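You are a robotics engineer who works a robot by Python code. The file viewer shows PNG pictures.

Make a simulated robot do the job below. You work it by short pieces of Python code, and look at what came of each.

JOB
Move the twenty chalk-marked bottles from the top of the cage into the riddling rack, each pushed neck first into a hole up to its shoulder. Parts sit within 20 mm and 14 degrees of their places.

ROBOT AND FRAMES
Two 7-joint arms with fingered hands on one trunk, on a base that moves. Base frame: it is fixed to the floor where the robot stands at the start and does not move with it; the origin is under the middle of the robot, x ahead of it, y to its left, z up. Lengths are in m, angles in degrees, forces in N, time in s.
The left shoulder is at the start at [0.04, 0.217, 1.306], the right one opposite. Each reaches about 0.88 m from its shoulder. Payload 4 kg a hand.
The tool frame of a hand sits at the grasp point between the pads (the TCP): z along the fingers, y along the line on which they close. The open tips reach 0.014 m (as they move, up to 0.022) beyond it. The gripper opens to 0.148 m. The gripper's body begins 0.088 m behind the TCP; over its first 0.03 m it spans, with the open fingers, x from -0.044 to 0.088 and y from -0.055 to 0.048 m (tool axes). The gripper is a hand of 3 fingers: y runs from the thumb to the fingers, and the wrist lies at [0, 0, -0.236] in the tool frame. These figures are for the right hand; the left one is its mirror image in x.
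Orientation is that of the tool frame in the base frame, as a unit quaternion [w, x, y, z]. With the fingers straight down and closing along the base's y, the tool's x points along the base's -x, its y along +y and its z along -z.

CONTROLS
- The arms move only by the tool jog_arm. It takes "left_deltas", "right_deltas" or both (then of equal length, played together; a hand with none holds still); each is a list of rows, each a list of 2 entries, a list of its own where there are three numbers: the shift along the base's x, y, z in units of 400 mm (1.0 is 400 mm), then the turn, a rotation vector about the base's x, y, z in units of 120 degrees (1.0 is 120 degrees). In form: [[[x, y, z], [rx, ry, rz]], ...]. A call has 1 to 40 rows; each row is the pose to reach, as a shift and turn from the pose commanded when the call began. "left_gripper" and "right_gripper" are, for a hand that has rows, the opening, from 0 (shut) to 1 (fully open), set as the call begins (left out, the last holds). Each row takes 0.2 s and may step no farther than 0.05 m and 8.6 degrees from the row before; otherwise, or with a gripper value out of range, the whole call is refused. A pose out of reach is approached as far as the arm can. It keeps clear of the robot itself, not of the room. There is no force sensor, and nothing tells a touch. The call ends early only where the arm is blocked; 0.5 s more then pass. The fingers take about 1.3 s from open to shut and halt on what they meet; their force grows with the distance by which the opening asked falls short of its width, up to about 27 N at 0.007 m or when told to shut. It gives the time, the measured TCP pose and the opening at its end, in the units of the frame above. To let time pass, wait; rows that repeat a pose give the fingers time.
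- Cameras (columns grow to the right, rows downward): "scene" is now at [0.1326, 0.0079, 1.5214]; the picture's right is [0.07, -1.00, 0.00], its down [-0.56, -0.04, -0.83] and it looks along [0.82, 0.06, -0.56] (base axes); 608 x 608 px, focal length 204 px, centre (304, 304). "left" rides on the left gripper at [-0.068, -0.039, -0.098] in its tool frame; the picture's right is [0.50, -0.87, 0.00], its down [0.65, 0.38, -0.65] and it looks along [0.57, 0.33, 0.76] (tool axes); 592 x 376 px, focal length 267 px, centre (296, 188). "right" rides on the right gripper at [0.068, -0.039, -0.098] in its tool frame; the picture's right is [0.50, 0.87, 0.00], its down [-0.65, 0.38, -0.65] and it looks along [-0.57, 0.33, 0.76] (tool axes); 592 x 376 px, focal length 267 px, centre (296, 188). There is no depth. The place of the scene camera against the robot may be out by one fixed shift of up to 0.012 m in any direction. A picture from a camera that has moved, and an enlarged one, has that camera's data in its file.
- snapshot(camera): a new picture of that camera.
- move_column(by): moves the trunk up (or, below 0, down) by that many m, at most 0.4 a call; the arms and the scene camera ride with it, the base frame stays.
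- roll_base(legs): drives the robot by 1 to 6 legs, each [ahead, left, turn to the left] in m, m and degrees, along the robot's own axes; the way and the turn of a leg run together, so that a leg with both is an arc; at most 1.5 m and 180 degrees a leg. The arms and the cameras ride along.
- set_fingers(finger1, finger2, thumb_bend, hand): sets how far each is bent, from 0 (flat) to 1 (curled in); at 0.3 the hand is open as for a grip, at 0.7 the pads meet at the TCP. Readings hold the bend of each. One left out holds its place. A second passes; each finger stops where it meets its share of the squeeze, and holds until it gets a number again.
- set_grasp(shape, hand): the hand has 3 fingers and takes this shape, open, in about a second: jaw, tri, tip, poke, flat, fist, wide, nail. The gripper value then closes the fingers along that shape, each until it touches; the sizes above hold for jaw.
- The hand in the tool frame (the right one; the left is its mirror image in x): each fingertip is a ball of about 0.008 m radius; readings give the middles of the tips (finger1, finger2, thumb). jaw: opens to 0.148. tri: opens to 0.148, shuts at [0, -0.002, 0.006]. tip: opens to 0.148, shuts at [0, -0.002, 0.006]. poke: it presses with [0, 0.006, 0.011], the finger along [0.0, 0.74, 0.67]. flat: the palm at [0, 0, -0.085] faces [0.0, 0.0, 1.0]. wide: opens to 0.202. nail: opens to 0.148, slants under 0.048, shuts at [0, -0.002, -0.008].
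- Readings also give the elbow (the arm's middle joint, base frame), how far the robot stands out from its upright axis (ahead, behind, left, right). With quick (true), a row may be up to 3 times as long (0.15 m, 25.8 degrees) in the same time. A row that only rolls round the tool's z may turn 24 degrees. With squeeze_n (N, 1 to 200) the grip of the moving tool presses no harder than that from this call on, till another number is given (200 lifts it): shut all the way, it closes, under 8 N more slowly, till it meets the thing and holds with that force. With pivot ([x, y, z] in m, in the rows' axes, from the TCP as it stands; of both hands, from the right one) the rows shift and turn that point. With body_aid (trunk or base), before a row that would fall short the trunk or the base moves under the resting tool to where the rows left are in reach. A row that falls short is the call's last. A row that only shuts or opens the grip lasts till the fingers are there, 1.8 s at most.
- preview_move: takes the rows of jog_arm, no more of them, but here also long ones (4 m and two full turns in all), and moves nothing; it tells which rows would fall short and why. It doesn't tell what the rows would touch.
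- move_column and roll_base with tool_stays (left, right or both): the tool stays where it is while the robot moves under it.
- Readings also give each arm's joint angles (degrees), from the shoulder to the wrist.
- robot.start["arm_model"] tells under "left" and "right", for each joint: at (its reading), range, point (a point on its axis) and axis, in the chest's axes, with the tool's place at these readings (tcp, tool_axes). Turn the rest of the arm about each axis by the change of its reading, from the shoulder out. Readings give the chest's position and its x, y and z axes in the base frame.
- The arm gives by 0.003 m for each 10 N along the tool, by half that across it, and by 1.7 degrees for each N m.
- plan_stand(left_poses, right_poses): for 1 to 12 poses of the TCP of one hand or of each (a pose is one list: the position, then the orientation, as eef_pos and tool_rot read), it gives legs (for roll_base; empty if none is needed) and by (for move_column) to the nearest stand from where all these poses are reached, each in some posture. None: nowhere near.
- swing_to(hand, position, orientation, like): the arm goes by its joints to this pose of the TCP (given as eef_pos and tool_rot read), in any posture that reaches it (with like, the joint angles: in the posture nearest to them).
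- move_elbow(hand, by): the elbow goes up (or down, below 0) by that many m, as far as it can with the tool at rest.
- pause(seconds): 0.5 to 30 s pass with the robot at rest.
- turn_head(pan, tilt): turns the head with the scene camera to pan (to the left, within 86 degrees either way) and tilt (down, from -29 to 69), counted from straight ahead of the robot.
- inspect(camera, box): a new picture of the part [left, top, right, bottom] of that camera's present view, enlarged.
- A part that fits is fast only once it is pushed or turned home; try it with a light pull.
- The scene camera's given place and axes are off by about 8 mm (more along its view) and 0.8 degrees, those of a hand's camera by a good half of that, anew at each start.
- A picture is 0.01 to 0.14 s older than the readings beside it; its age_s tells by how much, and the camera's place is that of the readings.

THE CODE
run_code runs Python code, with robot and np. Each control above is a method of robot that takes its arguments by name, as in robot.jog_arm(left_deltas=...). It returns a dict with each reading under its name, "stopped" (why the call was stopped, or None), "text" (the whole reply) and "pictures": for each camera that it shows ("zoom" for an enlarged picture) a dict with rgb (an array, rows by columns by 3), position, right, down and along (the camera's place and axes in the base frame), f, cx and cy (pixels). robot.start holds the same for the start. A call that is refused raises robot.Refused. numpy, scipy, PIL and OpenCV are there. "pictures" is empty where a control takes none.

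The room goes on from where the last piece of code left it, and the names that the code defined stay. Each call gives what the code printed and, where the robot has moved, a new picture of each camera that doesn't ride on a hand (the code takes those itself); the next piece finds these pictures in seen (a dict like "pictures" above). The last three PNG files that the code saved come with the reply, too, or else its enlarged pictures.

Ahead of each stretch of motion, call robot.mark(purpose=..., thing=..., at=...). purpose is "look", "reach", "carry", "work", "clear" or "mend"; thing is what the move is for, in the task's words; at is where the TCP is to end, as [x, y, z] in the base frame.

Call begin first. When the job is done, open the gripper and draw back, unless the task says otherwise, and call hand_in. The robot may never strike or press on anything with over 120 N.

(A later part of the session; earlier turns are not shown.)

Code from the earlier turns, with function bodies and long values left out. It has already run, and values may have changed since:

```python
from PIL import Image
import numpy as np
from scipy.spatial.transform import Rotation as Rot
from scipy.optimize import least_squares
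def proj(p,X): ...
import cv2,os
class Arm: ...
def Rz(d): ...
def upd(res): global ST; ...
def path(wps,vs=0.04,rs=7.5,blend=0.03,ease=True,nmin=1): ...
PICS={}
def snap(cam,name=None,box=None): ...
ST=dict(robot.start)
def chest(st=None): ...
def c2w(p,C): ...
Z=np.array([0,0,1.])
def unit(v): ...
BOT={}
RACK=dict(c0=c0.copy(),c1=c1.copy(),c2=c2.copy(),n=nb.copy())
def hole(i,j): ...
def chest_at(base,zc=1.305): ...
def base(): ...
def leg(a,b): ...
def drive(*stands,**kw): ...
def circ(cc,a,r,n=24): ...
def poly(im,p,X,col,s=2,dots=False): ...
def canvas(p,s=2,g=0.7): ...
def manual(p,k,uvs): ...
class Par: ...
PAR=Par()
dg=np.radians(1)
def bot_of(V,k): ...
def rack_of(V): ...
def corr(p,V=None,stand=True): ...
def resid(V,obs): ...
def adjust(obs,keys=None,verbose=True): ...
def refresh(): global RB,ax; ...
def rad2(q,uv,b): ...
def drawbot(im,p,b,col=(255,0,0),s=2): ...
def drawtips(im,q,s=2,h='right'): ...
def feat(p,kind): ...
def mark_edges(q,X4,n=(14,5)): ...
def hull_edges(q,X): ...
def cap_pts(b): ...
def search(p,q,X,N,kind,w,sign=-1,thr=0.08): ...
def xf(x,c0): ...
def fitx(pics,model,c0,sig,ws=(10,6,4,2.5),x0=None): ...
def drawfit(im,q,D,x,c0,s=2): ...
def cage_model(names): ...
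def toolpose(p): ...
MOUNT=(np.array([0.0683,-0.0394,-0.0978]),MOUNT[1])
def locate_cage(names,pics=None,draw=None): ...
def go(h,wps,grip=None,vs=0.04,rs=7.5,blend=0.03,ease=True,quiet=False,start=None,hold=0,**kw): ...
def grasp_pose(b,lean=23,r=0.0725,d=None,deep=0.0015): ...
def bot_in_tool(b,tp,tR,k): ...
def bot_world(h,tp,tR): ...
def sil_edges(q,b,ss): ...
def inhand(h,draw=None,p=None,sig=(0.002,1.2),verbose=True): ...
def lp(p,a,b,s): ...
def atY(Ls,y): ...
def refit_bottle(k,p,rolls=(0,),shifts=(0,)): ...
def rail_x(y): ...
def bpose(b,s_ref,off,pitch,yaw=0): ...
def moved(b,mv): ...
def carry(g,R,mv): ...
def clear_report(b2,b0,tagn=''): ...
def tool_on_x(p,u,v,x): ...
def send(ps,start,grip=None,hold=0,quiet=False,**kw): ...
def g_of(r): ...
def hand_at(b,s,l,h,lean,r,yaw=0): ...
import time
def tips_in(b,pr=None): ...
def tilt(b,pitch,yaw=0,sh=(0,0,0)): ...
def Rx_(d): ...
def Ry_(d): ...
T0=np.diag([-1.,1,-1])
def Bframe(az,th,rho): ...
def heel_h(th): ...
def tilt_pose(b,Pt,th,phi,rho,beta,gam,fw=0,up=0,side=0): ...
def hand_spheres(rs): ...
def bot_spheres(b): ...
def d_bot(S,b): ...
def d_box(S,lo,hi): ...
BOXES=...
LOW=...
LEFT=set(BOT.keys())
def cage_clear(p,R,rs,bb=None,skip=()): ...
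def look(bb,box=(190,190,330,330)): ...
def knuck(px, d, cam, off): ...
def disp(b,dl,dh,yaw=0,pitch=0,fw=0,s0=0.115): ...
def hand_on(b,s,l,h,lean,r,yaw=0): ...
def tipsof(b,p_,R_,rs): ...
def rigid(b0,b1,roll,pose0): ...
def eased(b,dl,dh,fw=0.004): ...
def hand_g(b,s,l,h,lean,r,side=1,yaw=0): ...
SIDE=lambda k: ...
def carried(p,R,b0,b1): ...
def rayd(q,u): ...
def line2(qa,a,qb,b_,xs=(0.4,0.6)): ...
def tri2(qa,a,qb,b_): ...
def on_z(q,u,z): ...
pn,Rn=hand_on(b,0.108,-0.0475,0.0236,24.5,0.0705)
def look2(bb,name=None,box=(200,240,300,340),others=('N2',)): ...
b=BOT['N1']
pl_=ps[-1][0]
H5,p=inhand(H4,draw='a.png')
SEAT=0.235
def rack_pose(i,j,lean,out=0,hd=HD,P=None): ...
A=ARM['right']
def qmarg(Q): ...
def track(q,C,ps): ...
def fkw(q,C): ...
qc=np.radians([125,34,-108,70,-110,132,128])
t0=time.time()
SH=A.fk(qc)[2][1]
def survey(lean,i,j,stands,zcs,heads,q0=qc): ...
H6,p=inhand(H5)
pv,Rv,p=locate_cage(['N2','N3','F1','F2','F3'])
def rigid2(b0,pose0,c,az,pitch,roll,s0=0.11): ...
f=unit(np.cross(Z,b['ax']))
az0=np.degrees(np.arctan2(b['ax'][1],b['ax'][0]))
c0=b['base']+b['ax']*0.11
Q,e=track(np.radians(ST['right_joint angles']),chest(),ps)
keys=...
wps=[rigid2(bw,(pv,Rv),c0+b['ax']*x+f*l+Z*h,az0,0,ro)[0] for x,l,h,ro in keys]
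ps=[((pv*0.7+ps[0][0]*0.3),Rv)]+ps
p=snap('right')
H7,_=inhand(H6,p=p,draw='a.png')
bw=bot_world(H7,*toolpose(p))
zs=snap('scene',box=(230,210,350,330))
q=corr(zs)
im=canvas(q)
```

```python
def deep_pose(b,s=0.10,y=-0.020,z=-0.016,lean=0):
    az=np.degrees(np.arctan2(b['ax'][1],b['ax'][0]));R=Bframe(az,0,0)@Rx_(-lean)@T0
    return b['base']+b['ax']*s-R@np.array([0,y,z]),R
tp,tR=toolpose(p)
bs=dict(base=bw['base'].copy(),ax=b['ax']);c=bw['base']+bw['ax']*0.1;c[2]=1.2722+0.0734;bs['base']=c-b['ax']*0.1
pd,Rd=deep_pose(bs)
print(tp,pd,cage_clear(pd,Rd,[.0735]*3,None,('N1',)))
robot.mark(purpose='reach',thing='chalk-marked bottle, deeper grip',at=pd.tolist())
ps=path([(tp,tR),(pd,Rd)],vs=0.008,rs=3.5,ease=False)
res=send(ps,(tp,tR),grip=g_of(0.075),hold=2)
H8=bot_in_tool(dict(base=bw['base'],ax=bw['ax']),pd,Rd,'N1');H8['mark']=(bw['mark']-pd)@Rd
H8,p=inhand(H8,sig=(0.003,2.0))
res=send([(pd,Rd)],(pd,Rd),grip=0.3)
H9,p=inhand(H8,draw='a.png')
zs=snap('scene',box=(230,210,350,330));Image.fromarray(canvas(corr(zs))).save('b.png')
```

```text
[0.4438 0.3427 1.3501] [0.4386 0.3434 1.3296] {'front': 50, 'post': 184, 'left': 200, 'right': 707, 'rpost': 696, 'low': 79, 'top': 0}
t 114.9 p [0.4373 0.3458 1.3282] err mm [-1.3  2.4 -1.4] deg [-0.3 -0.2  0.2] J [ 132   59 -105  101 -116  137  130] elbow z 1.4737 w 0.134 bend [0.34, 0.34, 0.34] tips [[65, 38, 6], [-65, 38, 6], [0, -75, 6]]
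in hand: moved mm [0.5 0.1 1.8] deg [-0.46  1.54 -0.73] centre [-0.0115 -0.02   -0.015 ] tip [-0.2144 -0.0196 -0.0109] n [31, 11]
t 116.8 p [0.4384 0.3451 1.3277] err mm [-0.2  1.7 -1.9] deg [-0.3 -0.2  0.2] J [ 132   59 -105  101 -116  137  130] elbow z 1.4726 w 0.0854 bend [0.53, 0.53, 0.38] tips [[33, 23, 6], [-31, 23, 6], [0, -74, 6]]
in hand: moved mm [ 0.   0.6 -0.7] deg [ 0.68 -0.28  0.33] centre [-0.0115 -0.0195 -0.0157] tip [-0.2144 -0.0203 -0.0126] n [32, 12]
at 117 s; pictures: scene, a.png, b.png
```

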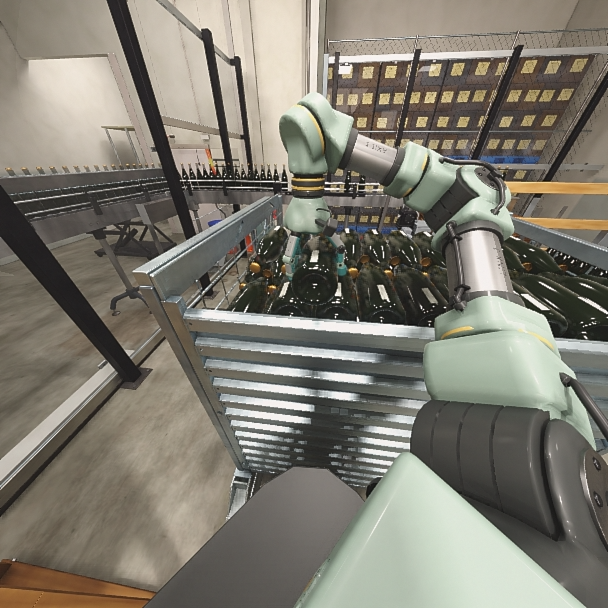

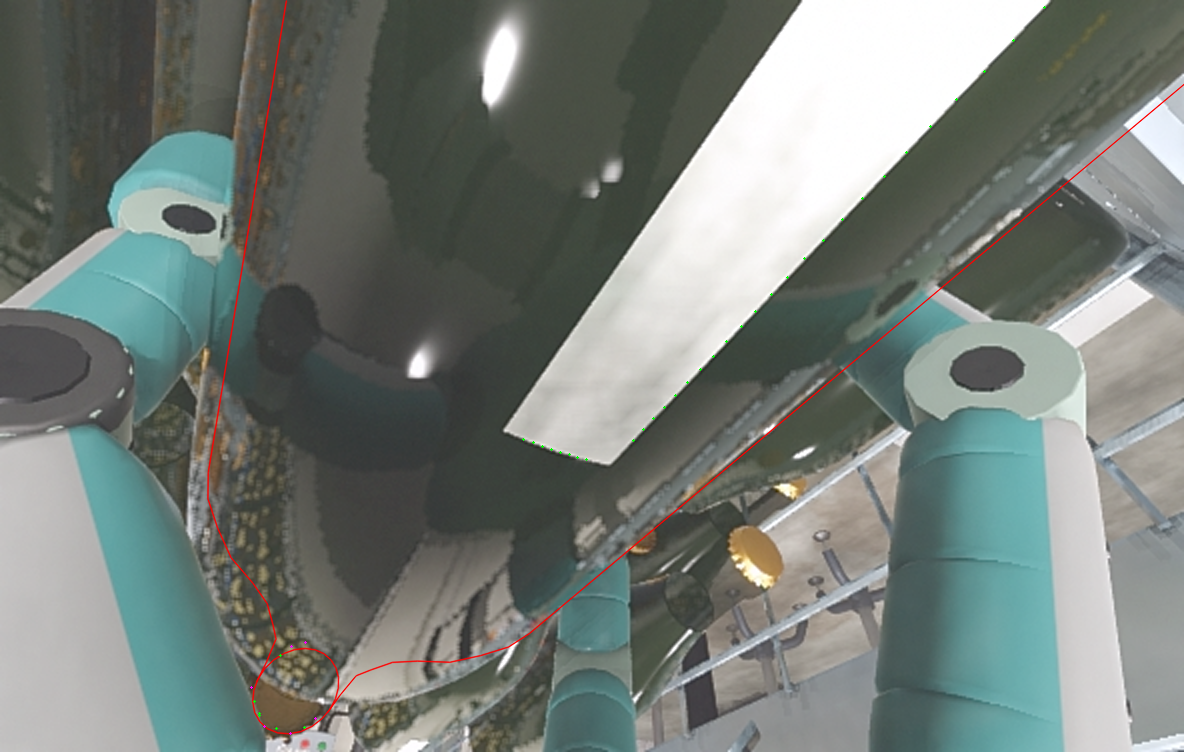

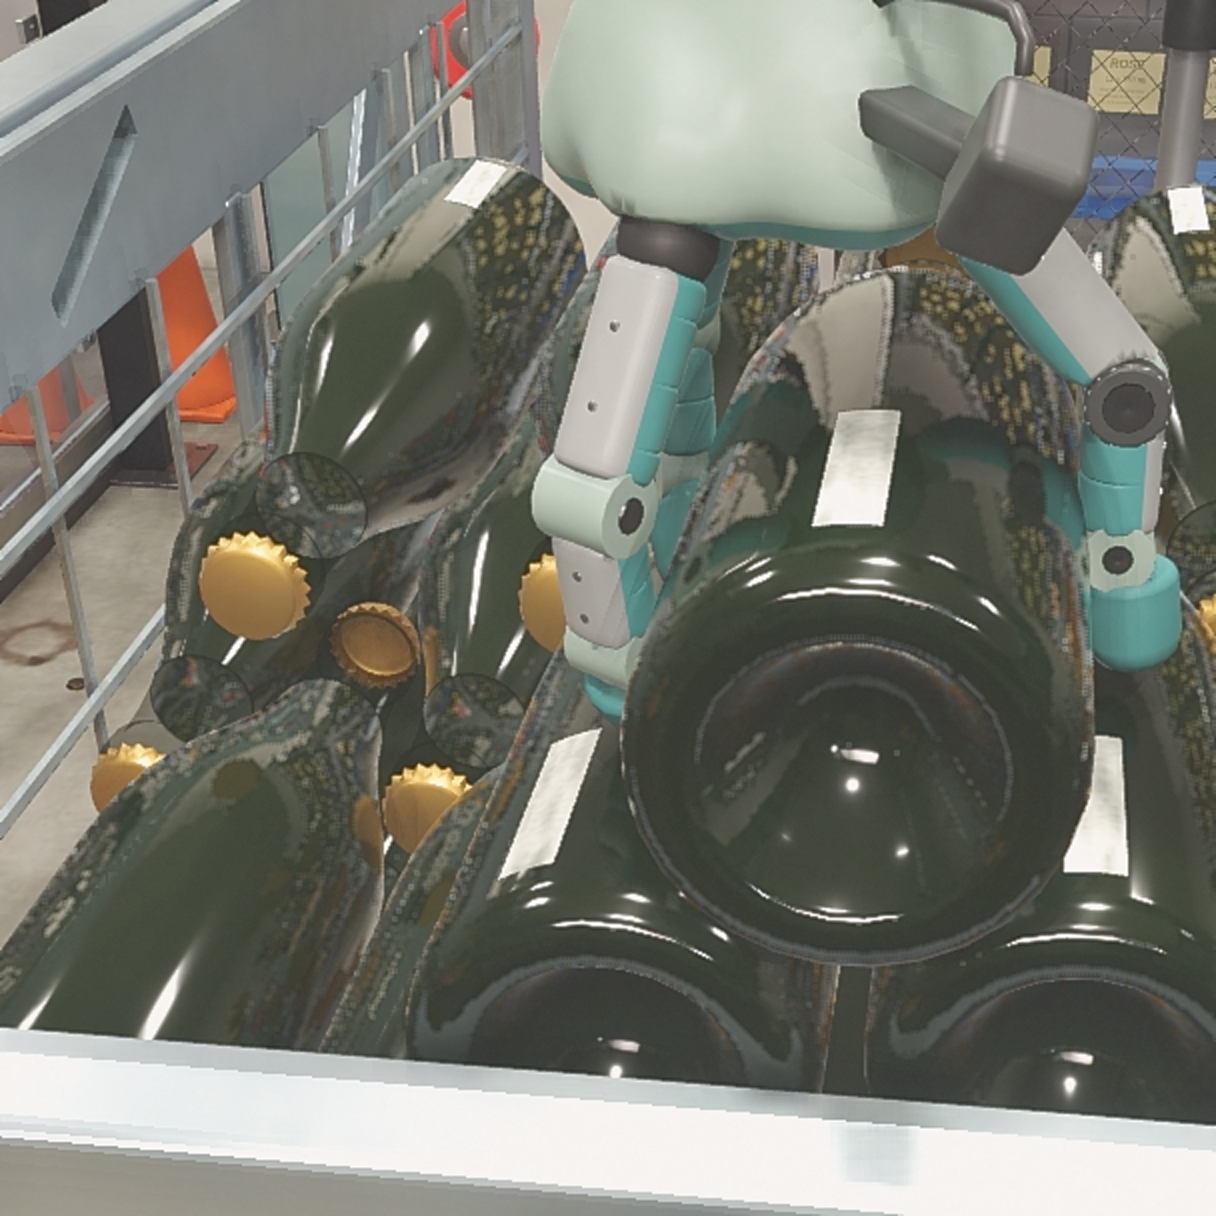

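```python
res=send([(pd,Rd)],(pd,Rd),grip=0.25)
p=snap('right','deep1');Image.fromarray(canvas(corr(p))).save('a.png')
print(PAR.v['dims'])
```

```text
t 117.7 p [0.4394 0.3428 1.3255] err mm [ 0.8 -0.6 -4.1] deg [-0.1 -0.2  0.2] J [ 132   59 -105  102 -116  136  130] elbow z 1.4704 w 0.0768 bend [0.58, 0.58, 0.42] tips [[21, 25, 4], [-21, 25, 3], [0, -68, 4]]
[0.0725 0.0125 0.3124 0.3164 0.0437]
at 118 s; pictures: scene, a.png
```

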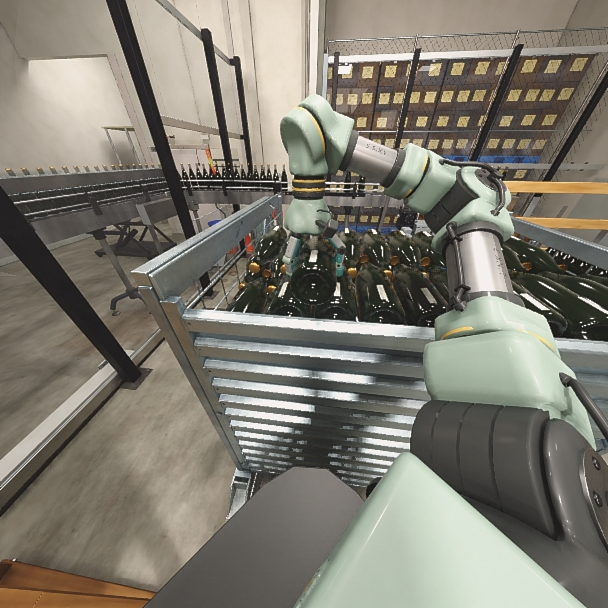

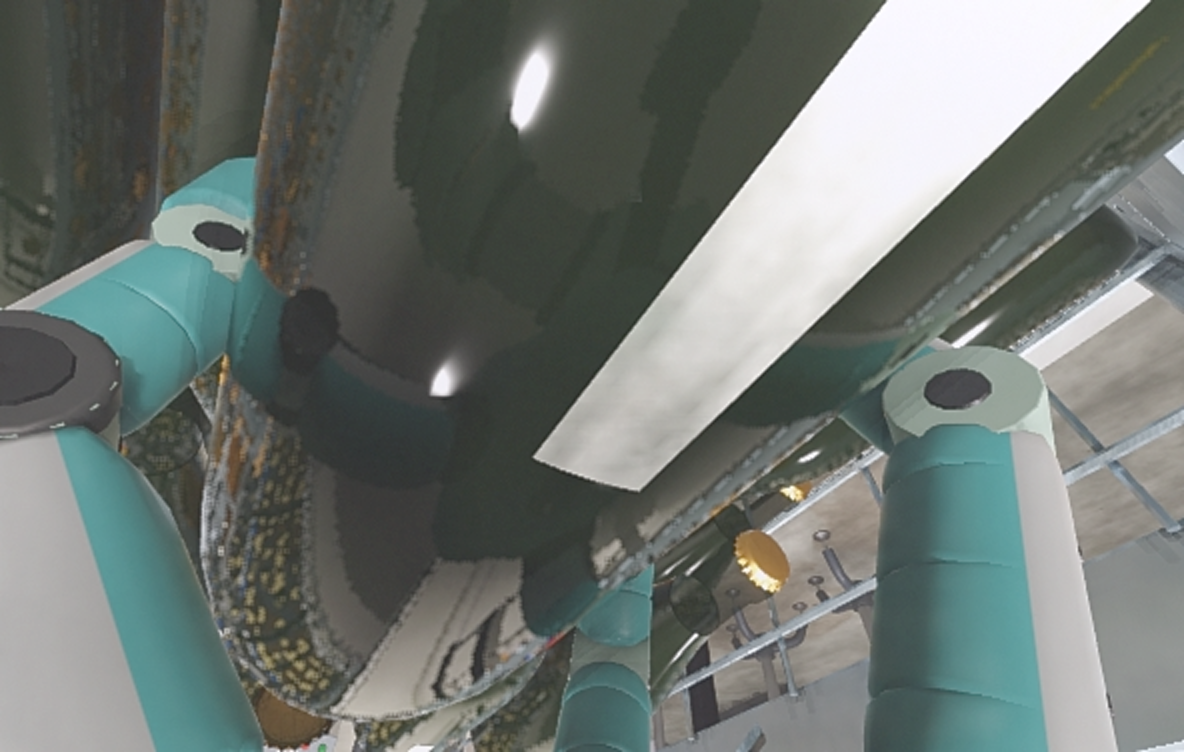

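```python
RB=0.0437
def camtool():
    """the calibrated right camera in the tool frame"""
    e=PAR.v['cam_right'];B=MOUNT[1];pos=MOUNT[0]+B@e[:3];B=B@Rot.from_rotvec(e[3:]).as_matrix()
    return dict(position=pos,right=B[:,0],down=B[:,1],along=B[:,2])
def intool(p): q=dict(p);q.update(camtool());return q
def hb(x):
    """x: s at the tool's x=0, y, z, yaw, pitch, roll (deg) -> bottle in the tool frame"""
    a=unit(np.array([-1,np.tan(x[3]*dg),np.tan(x[4]*dg)]));c=np.array([0,x[1],x[2]]);u=unit(-Z+a*(Z@a));w=np.cross(u,a)
    return dict(base=c-a*x[0],ax=a,u=u*np.cos(x[5]*dg)+w*np.sin(x[5]*dg),x=np.array(x))
def h_feats(b_,o):
    a=b_['ax'];u=b_['u'];w=np.cross(u,a);ha=0.0125/2/RB
    M=lambda s,t:b_['base']+np.outer(s,a)+(RB+0.0002)*(np.outer(np.cos(t),u)+np.outer(np.sin(t),w))
    s=np.linspace(0.025,0.070,14);t=np.linspace(-0.7,0.7,7)*ha;one=np.ones(14)
    out=[('mark',M(s,ha*one),M(s+0.001,ha*one),M(s,0*one)),('mark',M(s,-ha*one),M(s+0.001,-ha*one),M(s,0*one)),('mark',M(0.0725+0*t,t),M(0.0725+0*t,t+0.02),M(0.068+0*t,t))]
    v=o-b_['base'];v-=a*(v@a);D=np.linalg.norm(v);v/=D;w2=np.cross(a,v);ca=RB/D;sa=np.sqrt(1-ca*ca);s=np.linspace(0.04,0.14,26)
    for sg in(1,-1):
        X=b_['base']+np.outer(s,a)+RB*(ca*v+sg*sa*w2);out.append(('sil',X,X+a*0.001,X-0.005*sg*w2))
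    ph=np.linspace(-100,100,13)*dg
    C=lambda ph:b_['base']+a*0.3099+0.016*(np.outer(np.cos(ph),v)+np.outer(np.sin(ph),w2))
    out.append(('cap',C(ph),C(ph+0.02),np.tile(b_['base']+a*0.3099,(13,1))))
    return out
def featsil(p):
    if '_fs' not in p: p['_fs']=cv2.GaussianBlur(np.sqrt(np.asarray(p['rgb']).astype(np.float32)/255),(0,0),0.6)
    return p['_fs']
def ssearch(p,u,N,w,thr=0.07):
    F=featsil(p);t=np.arange(-w,w+0.01,0.25);H,W=F.shape[:2];T=np.stack([-N[:,1],N[:,0]],1);g=0
    for d in(-2,0,2):
        xs=(u[:,None,0]+t*N[:,None,0]+d*T[:,None,0]-0.5).astype(np.float32);ys=(u[:,None,1]+t*N[:,None,1]+d*T[:,None,1]-0.5).astype(np.float32)
        v=cv2.remap(F,np.clip(xs,-5,W+5),np.clip(ys,-5,H+5),cv2.INTER_LINEAR,borderMode=cv2.BORDER_REPLICATE)
        gg=np.zeros(v.shape[:2]);gg[:,3:-3]=np.linalg.norm(v[:,6:]-v[:,:-6],axis=2);g=g+gg/3
    k=(np.minimum(g,0.25)*np.exp(-0.35*(t/w)**2)+0.1*g).argmax(1);i=np.arange(len(u));e=u+t[k][:,None]*N
    return e,(g[i,k]>thr)&(k>3)&(k<len(t)-4)&(e[:,0]>3)&(e[:,1]>3)&(e[:,0]<W-3)&(e[:,1]<H-3)
HSIG=np.array([0.004,0.003,0.003,1.5,1.5,30])
def hfit(x0,p=None,draw=None,sig=HSIG,rolls=None,verbose=True,ws=(16,9,5,3,2.5)):
    p=p or snap('right');q=intool(p);o=q['position'];x0=np.array(x0,float);x=x0.copy()
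    def edges(x,w,kinds=('mark','sil','cap')):
        D=[]
        for n,(k,X,X2,Xi) in enumerate(h_feats(hb(x),o)):
            if k not in kinds: continue
            u=proj(q,X);d=proj(q,X2)-u;d/=np.linalg.norm(d,axis=1)[:,None];N=np.stack([d[:,1],-d[:,0]],1);N*=np.sign(((u-proj(q,Xi))*N).sum(1))[:,None]
            if k=='sil': e,ok=ssearch(p,u,N,min(w,8))
            else: e,ok=search(p,q,X,N,k,w if k=='mark' else min(w,7),-1,0.08 if k=='mark' else 0.12)
            D.append((n,k,N,e,ok))
        return D
    if rolls is not None:
        Fm=feat(p,'mark');sc=[]
        for r in rolls:
            y=x.copy();y[5]=r;f_=h_feats(hb(y),o);v=[]
            for X in(f_[0][3],f_[0][1]*0.6+f_[0][3]*0.4,f_[1][1]*0.6+f_[1][3]*0.4):
                u=proj(q,X[5:]).astype(np.float32);v.append(cv2.remap(Fm,u[None,:,0],u[None,:,1],cv2.INTER_LINEAR).mean())
            sc.append(np.mean(v))
        sc=np.array(sc);x[5]=x0[5]=np.mean(np.array(rolls)[sc>sc.max()*0.95])
    WT=dict(mark=0.8,sil=0.7,cap=0.7)
    for w in ws:
        D=edges(x,w);sc=max(w/4,0.6)
        def F(y):
            f_=h_feats(hb(x0+y*sig),o);r=np.concatenate([((proj(q,f_[n][1])-e)*N).sum(1)[ok]*WT[k] for n,k,N,e,ok in D])
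            return np.r_[np.sign(r)*sc*np.sqrt(np.log1p((r/sc)**2)),y]
        s=least_squares(F,(x-x0)/sig);x=x0+s.x*sig
    b_=hb(x);f_=h_feats(b_,o);inl=[int((np.abs(((proj(q,f_[n][1])-e)*N).sum(1))[ok]<1.2).sum()) for n,k,N,e,ok in D];b_['inl']=inl
    if verbose: print('in hand s %.4f y %.4f z %.4f yaw %.2f pitch %.2f roll %.1f'%tuple(x),'cap',(b_['base']+b_['ax']*0.315).round(4),'inl',inl)
    if draw:
        im=canvas(q);drawbot(im,q,b_)
        for n,k,N,e,ok in D:
            for u in e[ok]: cv2.circle(im,(int(u[0]*2),int(u[1]*2)),2,(0,255,0),-1)
        Image.fromarray(im).save(draw)
    return b_,p
h,_=hfit([0.10,-0.018,-0.020,0,0,0],PICS['deep1'],'a.png',rolls=np.arange(-50,50,1.))
h_,_=hfit([0.105,-0.0187,0.004,0,0,0],PICS['lift1'],'b.png',rolls=np.arange(-50,50,1.))
```

```text
in hand s 0.1023 y -0.0182 z -0.0204 yaw -0.06 pitch 0.15 roll 3.7 cap [-0.2127 -0.0184 -0.0198] inl [14, 12, 7, 17, 20, 5]
in hand s 0.1056 y -0.0185 z 0.0037 yaw 0.44 pitch -1.60 roll -6.8 cap [-0.2094 -0.0169 -0.0022] inl [10, 8, 7, 13, 22, 12]
at 118 s; pictures: a.png, b.png
```

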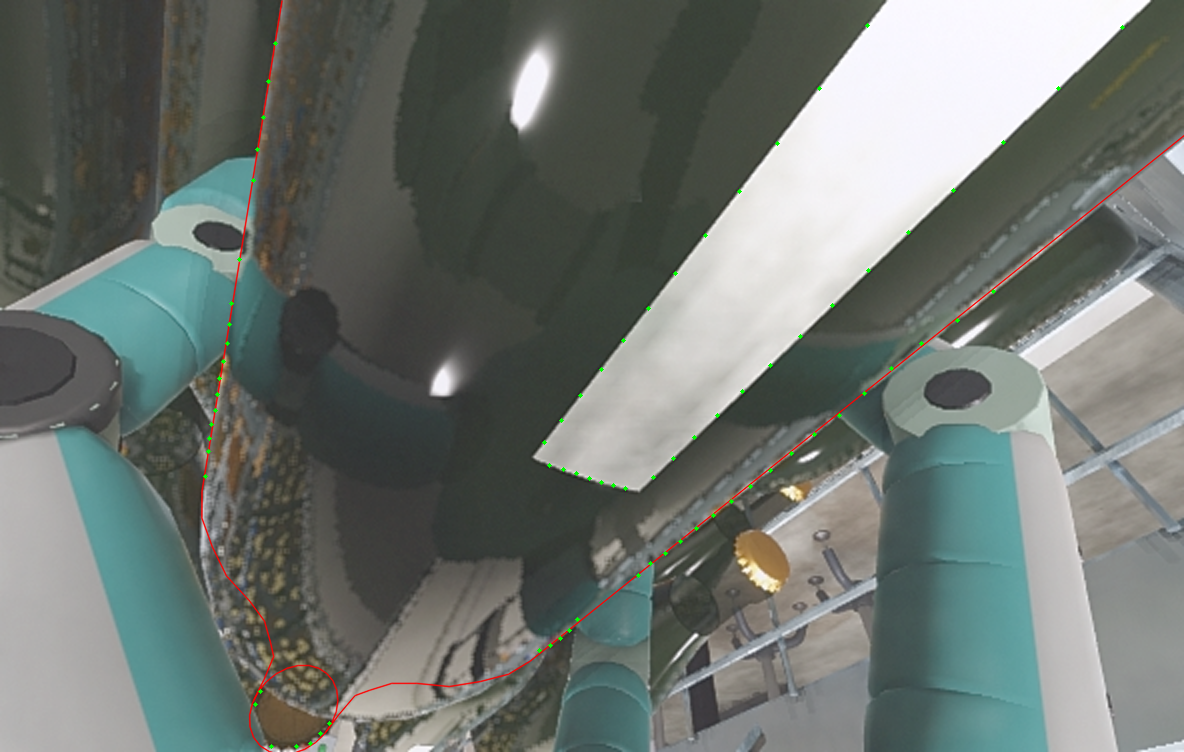

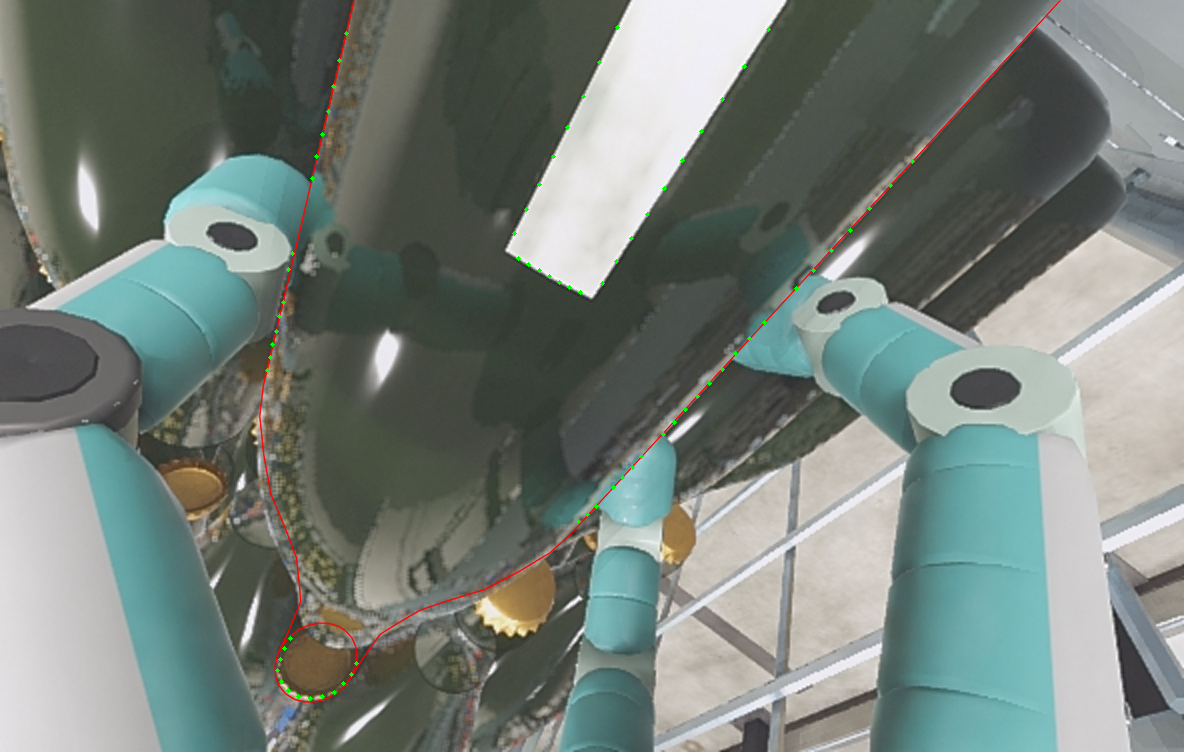

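```python
pl=snap('left','Lcol');im=canvas(pl,2,0.6);bs_=base();o3=np.array([bs_[0],bs_[1],0]);RBs=Rz(bs_[2])
W_=lambda X:o3+np.atleast_2d(X)@RBs.T
for z,c in((0.23,(255,0,0)),(0.75,(0,255,0)),(1.0,(255,255,0))):
    for r in(0.15,0.2,0.25): poly(im,pl,circ(o3+Z*z,Z,r),c,2)
poly(im,pl,W_([[0,0,0.23],[0.3,0,0.23]]),(0,0,255),2);poly(im,pl,W_([[0,0,0],[0,0,1.3]]),(0,255,255),2)
Image.fromarray(im).save('a.png')
print(RBs.T@(np.array(pl['position'])-o3))
def rb(q,u,z): return (RBs.T@(on_z(q,u,z)-o3)).round(3)
for u in[(440,160),(450,140),(540,101),(560,101),(585,120),(605,165)]: print(u,rb(pl,u,0.23))
for u in[(310,385),(440,388),(500,384),(545,395),(635,505),(470,410)]: print(u,[rb(pl,u,z).tolist() for z in(0.9,1.0,1.1)])
ps_=snap('scene');q=corr(ps_)
for u in[(290*2,468*2),(328*2,468*2),(362*2,490*2),(245*2,505*2),(152*2,605*2),(403*2,452*2)]: print(u,[rb(q,u,z).tolist() for z in(0.9,1.0,1.1,1.38)])
```

```text
[0.3344 0.4264 1.5784]
(440, 160) [-0.177  0.13   0.23 ]
(450, 140) [-0.129  0.163  0.23 ]
(540, 101) [0.109 0.166 0.23 ]
(560, 101) [0.152 0.15  0.23 ]
(585, 120) [0.192 0.092 0.23 ]
(605, 165) [ 0.201 -0.023  0.23 ]
(310, 385) [[-0.325, 0.027, 0.9], [-0.227, 0.086, 1.0], [-0.13, 0.145, 1.1]]
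(440, 388) [[-0.121, -0.055, 0.9], [-0.054, 0.016, 1.0], [0.013, 0.087, 1.1]]
(500, 384) [[-0.021, -0.083, 0.9], [0.031, -0.008, 1.0], [0.084, 0.068, 1.1]]
(545, 395) [[0.04, -0.132, 0.9], [0.084, -0.05, 1.0], [0.127, 0.032, 1.1]]
(635, 505) [[0.092, -0.488, 0.9], [0.128, -0.353, 1.0], [0.163, -0.218, 1.1]]
(470, 410) [[-0.099, -0.119, 0.9], [-0.035, -0.039, 1.0], [0.029, 0.041, 1.1]]
(580, 936) [[0.257, -0.162, 0.9], [0.234, -0.147, 1.0], [0.21, -0.133, 1.1], [0.142, -0.092, 1.38]]
(656, 936) [[0.193, -0.234, 0.9], [0.179, -0.208, 1.0], [0.165, -0.182, 1.1], [0.126, -0.11, 1.38]]
(724, 980) [[0.111, -0.263, 0.9], [0.11, -0.232, 1.0], [0.109, -0.202, 1.1], [0.106, -0.117, 1.38]]
(490, 1010) [[0.273, -0.044, 0.9], [0.246, -0.048, 1.0], [0.22, -0.052, 1.1], [0.146, -0.063, 1.38]]
(304, 1210) [[0.267, 0.14, 0.9], [0.242, 0.107, 1.0], [0.216, 0.075, 1.1], [0.145, -0.017, 1.38]]
(806, 904) [[0.083, -0.409, 0.9], [0.086, -0.355, 1.0], [0.09, -0.302, 1.1], [0.099, -0.153, 1.38]]
at 118 s; pictures: a.png
```

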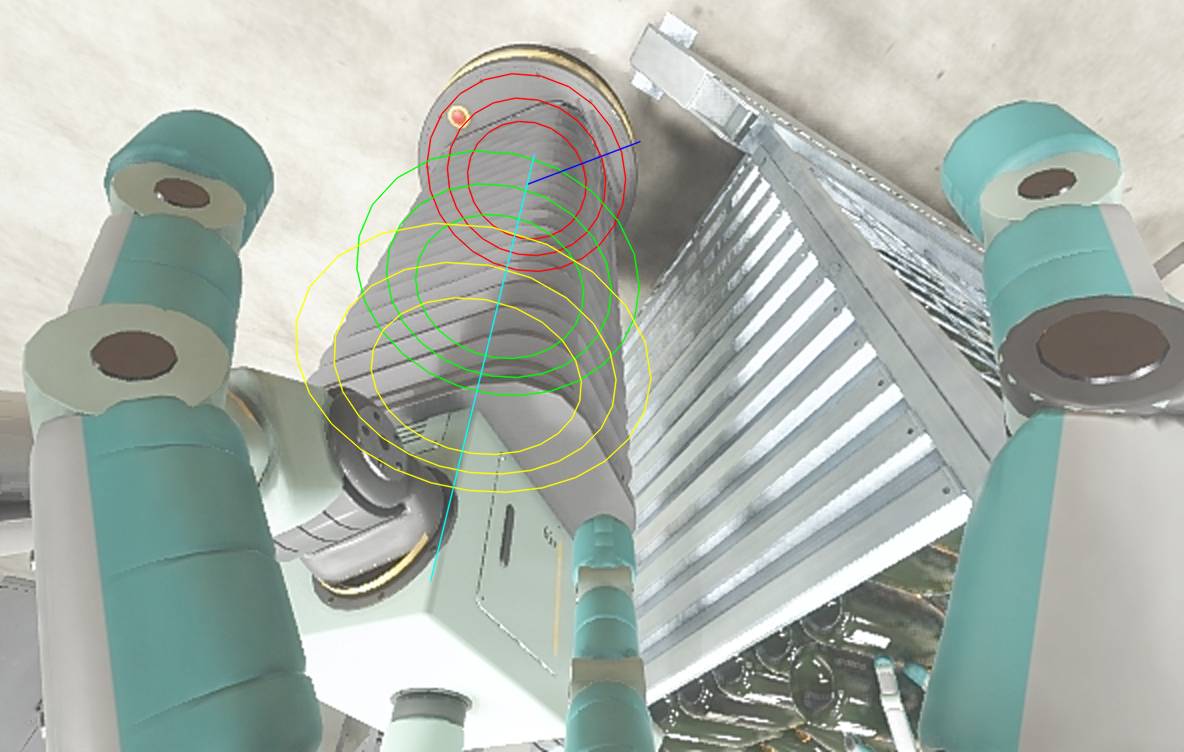

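```python
PLACED={}
def rframe():
    n=RACK['n'];ex=unit(RACK['c2']);ex=unit(ex-n*(ex@n));return ex,np.cross(n,ex),n   # along the row, up the slope, out
print(rframe())
def d_board(S):
    ex,eu,n=rframe();w=S[:,:3]-hole(0,0);a=w@ex;u=w@eu;d=w@n
    return np.sqrt(np.maximum(np.maximum(-0.13-a,a-0.634),0)**2+np.maximum(u-0.20,0)**2+np.maximum(d,0)**2)-S[:,3]
def d_body(S,stand,z_):
    P=(S[:,:3]-np.array([stand[0],stand[1],0]))@Rz(stand[2])
    def rbox(hx,hy,z0,z1,r): return np.linalg.norm(np.stack([np.maximum(np.abs(P[:,0])-hx+r,0),np.maximum(np.abs(P[:,1])-hy+r,0),np.maximum(np.maximum(z0+r-P[:,2],P[:,2]-z1+r),0)],1),axis=1)-r
    d=np.minimum(rbox(0.21,0.175,0,z_-0.13,0.04),rbox(0.14,0.17,z_-0.2,z_+0.09,0.03))
    for c_,r in(((0.04,-0.217,z_),0.1),((0.04,0.217,z_),0.1),((0.04,0,z_+0.22),0.13)): d=np.minimum(d,np.linalg.norm(P-np.array(c_),axis=1)-r)
    return d-S[:,3]
def arm_spheres(q,C):
    P=A.fk(q)[2];sh,el,wr=[c2w(P[k],C) for k in(1,3,5)]
    return np.array([np.r_[sh+(el-sh)*t,0.075] for t in(0.4,0.7,1)]+[np.r_[el+(wr-el)*t,r] for t,r in((0.25,0.07),(0.5,0.06),(0.75,0.06),(1,0.07))])
def placed_bot(i,j): return dict(base=hole(i,j)+RACK['n']*SEAT,ax=-RACK['n'])
HS_=hand_spheres([0.04,0.04,0.07])
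def rack_clear(q,C,stand,z_,p,R,h=None,placed=None,HS=None):
    HS=HS_ if HS is None else HS
    Sh=np.c_[p+HS[:,:3]@R.T,HS[:,3]];Sa=arm_spheres(q,C);S=np.vstack([Sh,Sa]);o=dict(board=d_board(S).min(),hbody=d_body(Sh,stand,z_).min())
    pl=PLACED if placed is None else placed
    if h is not None:
        Sb=bot_spheres(dict(base=p+R@h['base'],ax=R@h['ax']));Sb=np.vstack([Sb,np.r_[p+R@(h['base']+h['ax']*0.018),0.047]])
        o['bbody']=d_body(Sb,stand,z_).min();o['barm']=(np.linalg.norm(Sb[:,None,:3]-Sa[None,:6,:3],axis=2)-Sb[:,None,3]-Sa[None,:6,3]).min();o['bboard']=d_board(Sb).min();S=np.vstack([S,Sb])
    o['placed']=min([d_bot(S,v).min() for v in pl.values()]+[1])
    return o
def ins(h,P,lean,out,n=None):
    """tool pose with the held bottle on the hole's axis, 'out' short of its seat"""
    a=-(RACK['n'] if n is None else n);B=Bframe(np.degrees(np.arctan2(a[1],a[0])),np.degrees(np.arcsin(a[2])),0)@Rx_(-lean)
    ax=h['ax'];u=unit(-Z+ax*(Z@ax));Bt=np.stack([ax,np.cross(u,ax),u],1);R=B@Bt.T
    return P-a*(SEAT+out)-R@h['base'],R
def approach(h,i,j,lean,st,P=None):
    ex,eu,n=rframe();P=hole(i,j) if P is None else P
    pre=ins(h,P,lean,0.105);w=(pre[0]+eu*0.07+n*0.03,pre[1])
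    return [st,w,pre]
def plan_rack(h,i,j,q0,stands,zcs,heads,leans,placed=None,top=5,hpen=0.08):
    out=[]
    for lean in leans:
      pin=ins(h,hole(i,j),lean,0);pre=ins(h,hole(i,j),lean,0.105)
      for xb,yb in stands:
        for z_ in zcs:
          for hd_ in heads:
            sd=(xb,yb,hd_);C=chest_at(sd,z_)
            if np.linalg.norm(pin[0]-pin[1][:,2]*0.236-c2w(SH,C))>0.625: continue
            Sb=np.array([np.r_[pre[0]+pre[1]@(h['base']+h['ax']*0.018),0.047]])
            if d_body(Sb,sd,z_).min()<0.035: continue
            ps=path(approach(h,i,j,lean,fkw(q0,C)),vs=0.08,rs=14,blend=0,ease=False);n1=len(ps);ps+=[ins(h,hole(i,j),lean,0.05),pin]
            Q,e=track(q0,C,ps)
            if e>0.002: continue
            m=qmarg(Q);out.append([min(m.min(),28)-hpen*abs(hd_-90)-(6 if z_<1.32 else 0)-10*(1.334-z_)-abs(lean)*0.08,round(m.min()),int(m.min(0).argmin()+1),sd,z_,lean,Q,ps,n1])
    out.sort(key=lambda t:-t[0]);res=[]
    for t in out[:25]:
        sc,m,jn,sd,z_,lean,Q,ps,n1=t;C=chest_at(sd,z_);cl={}
        for k,(q,(p,R)) in enumerate(zip(Q,ps)):
            o=rack_clear(q,C,sd,z_,p,R,h,placed)
            if k>=n1: o.pop('bboard')
            for kk,v in o.items(): cl[kk]=min(cl.get(kk,1),v)
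        ok=cl['board']>0.02 and cl['bbody']>0.03 and cl['barm']>0.03 and cl['hbody']>0.03 and cl['bboard']>0.012 and cl['placed']>0.005
        if ok: res.append((round(sc,1),m,jn,sd,z_,lean,{k:int(v*1000) for k,v in cl.items()},np.degrees(Q[-1]).round().astype(int).tolist()))
        if len(res)>=top: break
    return res
qnow=np.radians(ST['right_joint angles']);Ql,e=track(qnow,chest(),path([(pd,Rd),(pd+Z*0.025,Rd)]));q0=Ql[-1]
t0=time.time()
STD=[(-0.40,0.50),(-0.46,0.50),(-0.40,0.44),(-0.48,0.44),(-0.30,0.39),(-0.6,0.39)]
for j in(4,2,0):
    for r in plan_rack(h,3,j,q0,STD,(1.334,1.15),range(90,181,15),(-20,0,15),top=4): print(j,r)
print(time.time()-t0)
```

```text
(array([0.9997, 0.0263, 0.0007]), array([-0.0137,  0.4983,  0.8669]), array([ 0.0225, -0.8666,  0.4985]))
4 (20.2, 31, 4, (-0.4, 0.5, 90), 1.15, 0, {'board': 63, 'hbody': 95, 'bbody': 56, 'barm': 96, 'bboard': 23, 'placed': 1000}, [72, 27, -110, 70, -105, 98, 98])
4 (20.2, 31, 6, (-0.46, 0.5, 90), 1.15, 0, {'board': 63, 'hbody': 127, 'bbody': 101, 'barm': 95, 'bboard': 23, 'placed': 1000}, [73, 33, -112, 69, -105, 97, 92])
4 (19.0, 31, 6, (-0.4, 0.44, 105), 1.15, 0, {'board': 63, 'hbody': 145, 'bbody': 112, 'barm': 95, 'bboard': 23, 'placed': 1000}, [72, 42, -110, 68, -99, 94, 96])
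4 (19.0, 30, 6, (-0.48, 0.44, 105), 1.15, 0, {'board': 63, 'hbody': 196, 'bbody': 157, 'barm': 95, 'bboard': 23, 'placed': 1000}, [73, 48, -115, 65, -97, 93, 87])
2 (19.0, 31, 7, (-0.48, 0.44, 105), 1.15, 0, {'board': 63, 'hbody': 120, 'bbody': 46, 'barm': 96, 'bboard': 23, 'placed': 1000}, [70, 23, -104, 61, -101, 97, 108])
2 (np.float64(18.7), 28, 4, (-0.6, 0.39, 105), 1.15, 0, {'board': 63, 'hbody': 165, 'bbody': 116, 'barm': 96, 'bboard': 23, 'placed': 1000}, [71, 30, -109, 50, -99, 101, 88])
2 (17.8, 30, 6, (-0.48, 0.44, 105), 1.15, 15, {'board': 63, 'hbody': 114, 'bbody': 46, 'barm': 95, 'bboard': 23, 'placed': 1000}, [72, 13, -113, 53, -108, 107, 104])
2 (17.8, 31, 6, (-0.6, 0.39, 120), 1.15, 0, {'board': 63, 'hbody': 170, 'bbody': 134, 'barm': 95, 'bboard': 23, 'placed': 1000}, [71, 54, -112, 69, -92, 89, 100])
0 (15.4, 28, 7, (-0.6, 0.39, 135), 1.15, 15, {'board': 63, 'hbody': 148, 'bbody': 78, 'barm': 95, 'bboard': 23, 'placed': 1000}, [69, 36, -107, 58, -100, 101, 115])
0 (np.float64(12.5), 23, 4, (-0.6, 0.39, 120), 1.15, 0, {'board': 63, 'hbody': 165, 'bbody': 102, 'barm': 97, 'bboard': 23, 'placed': 1000}, [69, 21, -101, 45, -98, 99, 107])
0 (np.float64(11.7), 23, 7, (-0.6, 0.39, 135), 1.15, 0, {'board': 63, 'hbody': 150, 'bbody': 78, 'barm': 97, 'bboard': 23, 'placed': 1000}, [66, 46, -100, 68, -93, 87, 121])
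0 (np.float64(9.6), 23, 7, (-0.6, 0.39, 150), 1.15, 15, {'board': 63, 'hbody': 146, 'bbody': 84, 'barm': 95, 'bboard': 23, 'placed': 1000}, [68, 59, -110, 75, -92, 89, 125])
16.253665685653687
at 118 s; pictures: none, as the robot has not moved
```

```python
q=corr(snap('scene'))
for u in[(133,378),(205,292),(0,500),(112,372)]: print(u,on_z(q,(u[0]*2,u[1]*2),0))
def arc(a,b_,n=12):
    l=leg(np.array(a,float),np.array(b_,float));out=[]
    for t in np.linspace(0,1,n+1)[1:]:
        th=np.radians(l[2])*t;v=np.array(l[:2])*t
        D=v if abs(th)<1e-6 else np.array([[np.sin(th),-(1-np.cos(th))],[1-np.cos(th),np.sin(th)]])/th@v
        out.append(np.r_[np.array(a[:2])+Rz(a[2])[:2,:2]@D,a[2]+l[2]*t])
    return out
FLOOR=[([-0.17,0.675],[-0.08,1.8]),([-0.775,0.675],[-0.685,1.8]),([-0.7,0.80],[-0.1,1.8]),([-0.01,0.54],[0.4,0.70]),([-0.01,-0.52],[0.4,-0.375]),([0.30,-0.5],[1.2,0.7])]
def floor_clear(s_): return min(np.linalg.norm(np.maximum(np.maximum(np.array(lo)-s_[:2],s_[:2]-np.array(hi)),0)) for lo,hi in FLOOR)-0.276
def drive_check(stands,p,R,h=None,rs=(0.04,0.04,0.07),b0=None,skip=()):
    b0=base() if b0 is None else np.array(b0,float);cur=b0;cl={}
    for s_ in stands:
        for t in arc(cur,s_):
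            p1,R1=carried(p,R,b0,t);bb=None if h is None else dict(base=p1+R1@h['base'],ax=R1@h['ax'])
            o=dict(floor=int(floor_clear(t)*1000))
            if p1[0]>0.0 and abs(p1[1])<0.85: o.update(cage_clear(p1,R1,rs,bb,skip))
            for k,v in o.items(): cl[k]=min(cl.get(k,9999),v)
        cur=np.array(s_,float)
    return cl
def cage_clear(p,R,rs,bb=None,skip=()):
    H=hand_spheres(rs);S=np.c_[p+H[:,:3]@R.T,H[:,3]];o={}
    o['front']=d_box(S,*BOXES['front']).min();o['side']=min(d_box(S,*BOXES[k]).min() for k in BOXES if k!='front')
    o['low']=min([d_bot(S,l).min() for l in LOW if abs(l['base'][1]-p[1])<0.25]+[1]) if p[2]<1.33 else 0.05
    near=[k for k in LEFT if k not in skip and abs(BOT[k]['base'][1]-p[1])<0.35]
    o['top']=min([d_bot(S,BOT[k]).min() for k in near]+[1])
    if bb is not None:
        Sb=bot_spheres(bb);o['b_top']=min([d_bot(Sb,BOT[k]).min() for k in near]+[1]);o['b_side']=min(d_box(Sb,*BOXES[k]).min() for k in BOXES if k!='front')
        rim=circ(bb['base']+bb['ax']*0.003,bb['ax'],0.041);o['b_rail']=min(d_box(np.c_[rim,np.zeros(len(rim))],*BOXES['front']).min(),d_box(Sb[1:],*BOXES['front']).min())
    return {k:int(round(v*1000)) for k,v in o.items()}
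for r in plan_rack(h,3,4,q0,[(-0.36,0.39),(-0.42,0.39),(-0.42,0.44)],(1.2,1.15,1.1),(90,97,105),(0,),top=6): print(r)
print(drive_check([(-0.40,0.25,64),(-0.42,0.42,97)],pd+Z*0.025,Rd,h,skip=('N1',)))
print(drive_check([(-0.42,0.42,97)],pd+Z*0.025,Rd,h,skip=('N1',)))
```

```text
(133, 378) [0.8391 1.8863 0.    ]
(205, 292) [2.2083 2.0142 0.    ]
(0, 500) [0.0509 1.9825 0.    ]
(112, 372) [0.8648 2.1174 0.    ]
(19.7, 31, 6, (-0.42, 0.44, 90), 1.1, 0, {'board': 63, 'hbody': 158, 'bbody': 116, 'barm': 95, 'bboard': 23, 'placed': 1000}, [78, 23, -111, 55, -103, 107, 83])
(19.6, 32, 6, (-0.42, 0.44, 97), 1.15, 0, {'board': 63, 'hbody': 154, 'bbody': 117, 'barm': 96, 'bboard': 23, 'placed': 1000}, [72, 31, -111, 57, -101, 100, 87])
(19.5, 31, 6, (-0.42, 0.44, 105), 1.2, 0, {'board': 63, 'hbody': 156, 'bbody': 127, 'barm': 95, 'bboard': 23, 'placed': 1000}, [66, 39, -111, 58, -97, 90, 90])
(19.1, 32, 6, (-0.42, 0.44, 97), 1.1, 0, {'board': 63, 'hbody': 154, 'bbody': 117, 'barm': 96, 'bboard': 23, 'placed': 1000}, [78, 35, -111, 66, -102, 103, 90])
(19.0, 31, 6, (-0.42, 0.44, 105), 1.15, 0, {'board': 63, 'hbody': 156, 'bbody': 127, 'barm': 95, 'bboard': 23, 'placed': 1000}, [72, 44, -112, 68, -99, 94, 94])
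(18.5, 32, 6, (-0.36, 0.39, 105), 1.1, 0, {'board': 63, 'hbody': 174, 'bbody': 127, 'barm': 96, 'bboard': 23, 'placed': 1000}, [77, 34, -110, 57, -100, 105, 89])
{'floor': 30, 'front': 64, 'side': 111, 'low': 50, 'top': 25, 'b_top': 16, 'b_side': -5, 'b_rail': 54}
{'floor': -5, 'front': 64, 'side': -13, 'low': 50, 'top': 27, 'b_top': 16, 'b_side': -44, 'b_rail': 54}
at 118 s; pictures: none, as the robot has not moved
```

```python
route=[(-0.44,0.25,62),(-0.42,0.44,100)]
print(drive_check(route,pd+Z*0.03,Rd,h,skip=('N1',)))
robot.mark(purpose='carry',thing='chalk-marked bottle to the riddling rack',at=ins(h,hole(3,4),0,0)[0].tolist())
ps=[(pd+Z*z,Rd) for z in(0.004,0.012,0.022,0.03)]
res=send(ps,(pd,Rd));LEFT.discard('N1')
h1,p=hfit(h['x'],draw='a.png')
```

```text
{'floor': 31, 'front': 69, 'side': 130, 'low': 50, 'top': 30, 'b_top': 21, 'b_side': 21, 'b_rail': 59}
t 120.0 p [0.4371 0.3451 1.3585] err mm [-1.5  1.7 -1.1] deg [ 0.2 -0.3  0.2] J [ 137   57 -106   98 -117  141  126] elbow z 1.4906 w 0.0761 bend [0.58, 0.58, 0.43] tips [[22, 24, 4], [-21, 23, 4], [0, -70, 2]]
in hand s 0.1020 y -0.0193 z -0.0201 yaw -0.08 pitch -0.12 roll 4.5 cap [-0.213  -0.0195 -0.0206] inl [14, 12, 7, 18, 18, 3]
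at 120 s; pictures: scene, a.png
```

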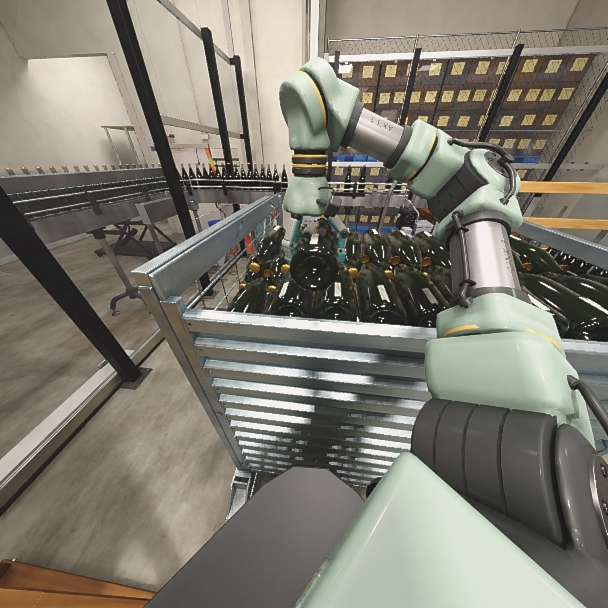

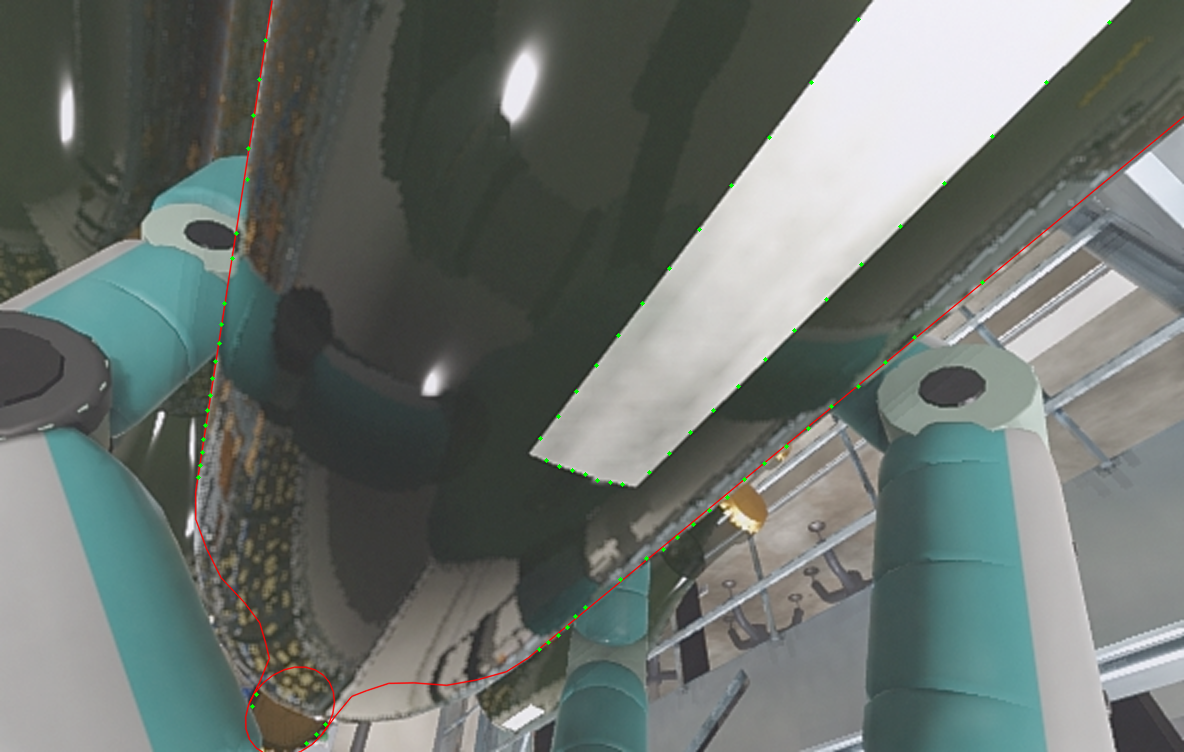

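```python
drive(*route)
h2,p=hfit(h1['x'])
res=upd(robot.move_column(by=-0.17));print(res['stopped'],ST['clock'],ST['chest position'],ST['trunk travel left (down, up)'])
h2,p=hfit(h2['x'],draw='a.png')
ps_=snap('scene','rack0');q=corr(ps_);im=canvas(q)
for i in range(4):
    for j in range(5): poly(im,q,circ(hole(i,j),RACK['n'],0.022),(255,0,0),2)
Image.fromarray(im).save('b.png')
```

```text
drive [[-0.192, 0.281, 11.6], [0.194, 0.01, 38.0]] -> [ -0.4249   0.4401 100.2   ] err [-0.0049  0.0001  0.2   ] dt 4.8
in hand s 0.1017 y -0.0195 z -0.0199 yaw -0.05 pitch 0.06 roll 4.8 cap [-0.2133 -0.0197 -0.0197] inl [13, 11, 7, 15, 20, 5]
None 127.6 [-0.4214, 0.4453, 1.1651] [-0.334, 0.172]
in hand s 0.1019 y -0.0194 z -0.0201 yaw 0.03 pitch 0.05 roll 4.6 cap [-0.2131 -0.0193 -0.02  ] inl [14, 11, 7, 15, 17, 3]
at 128 s; pictures: scene, a.png, b.png
```

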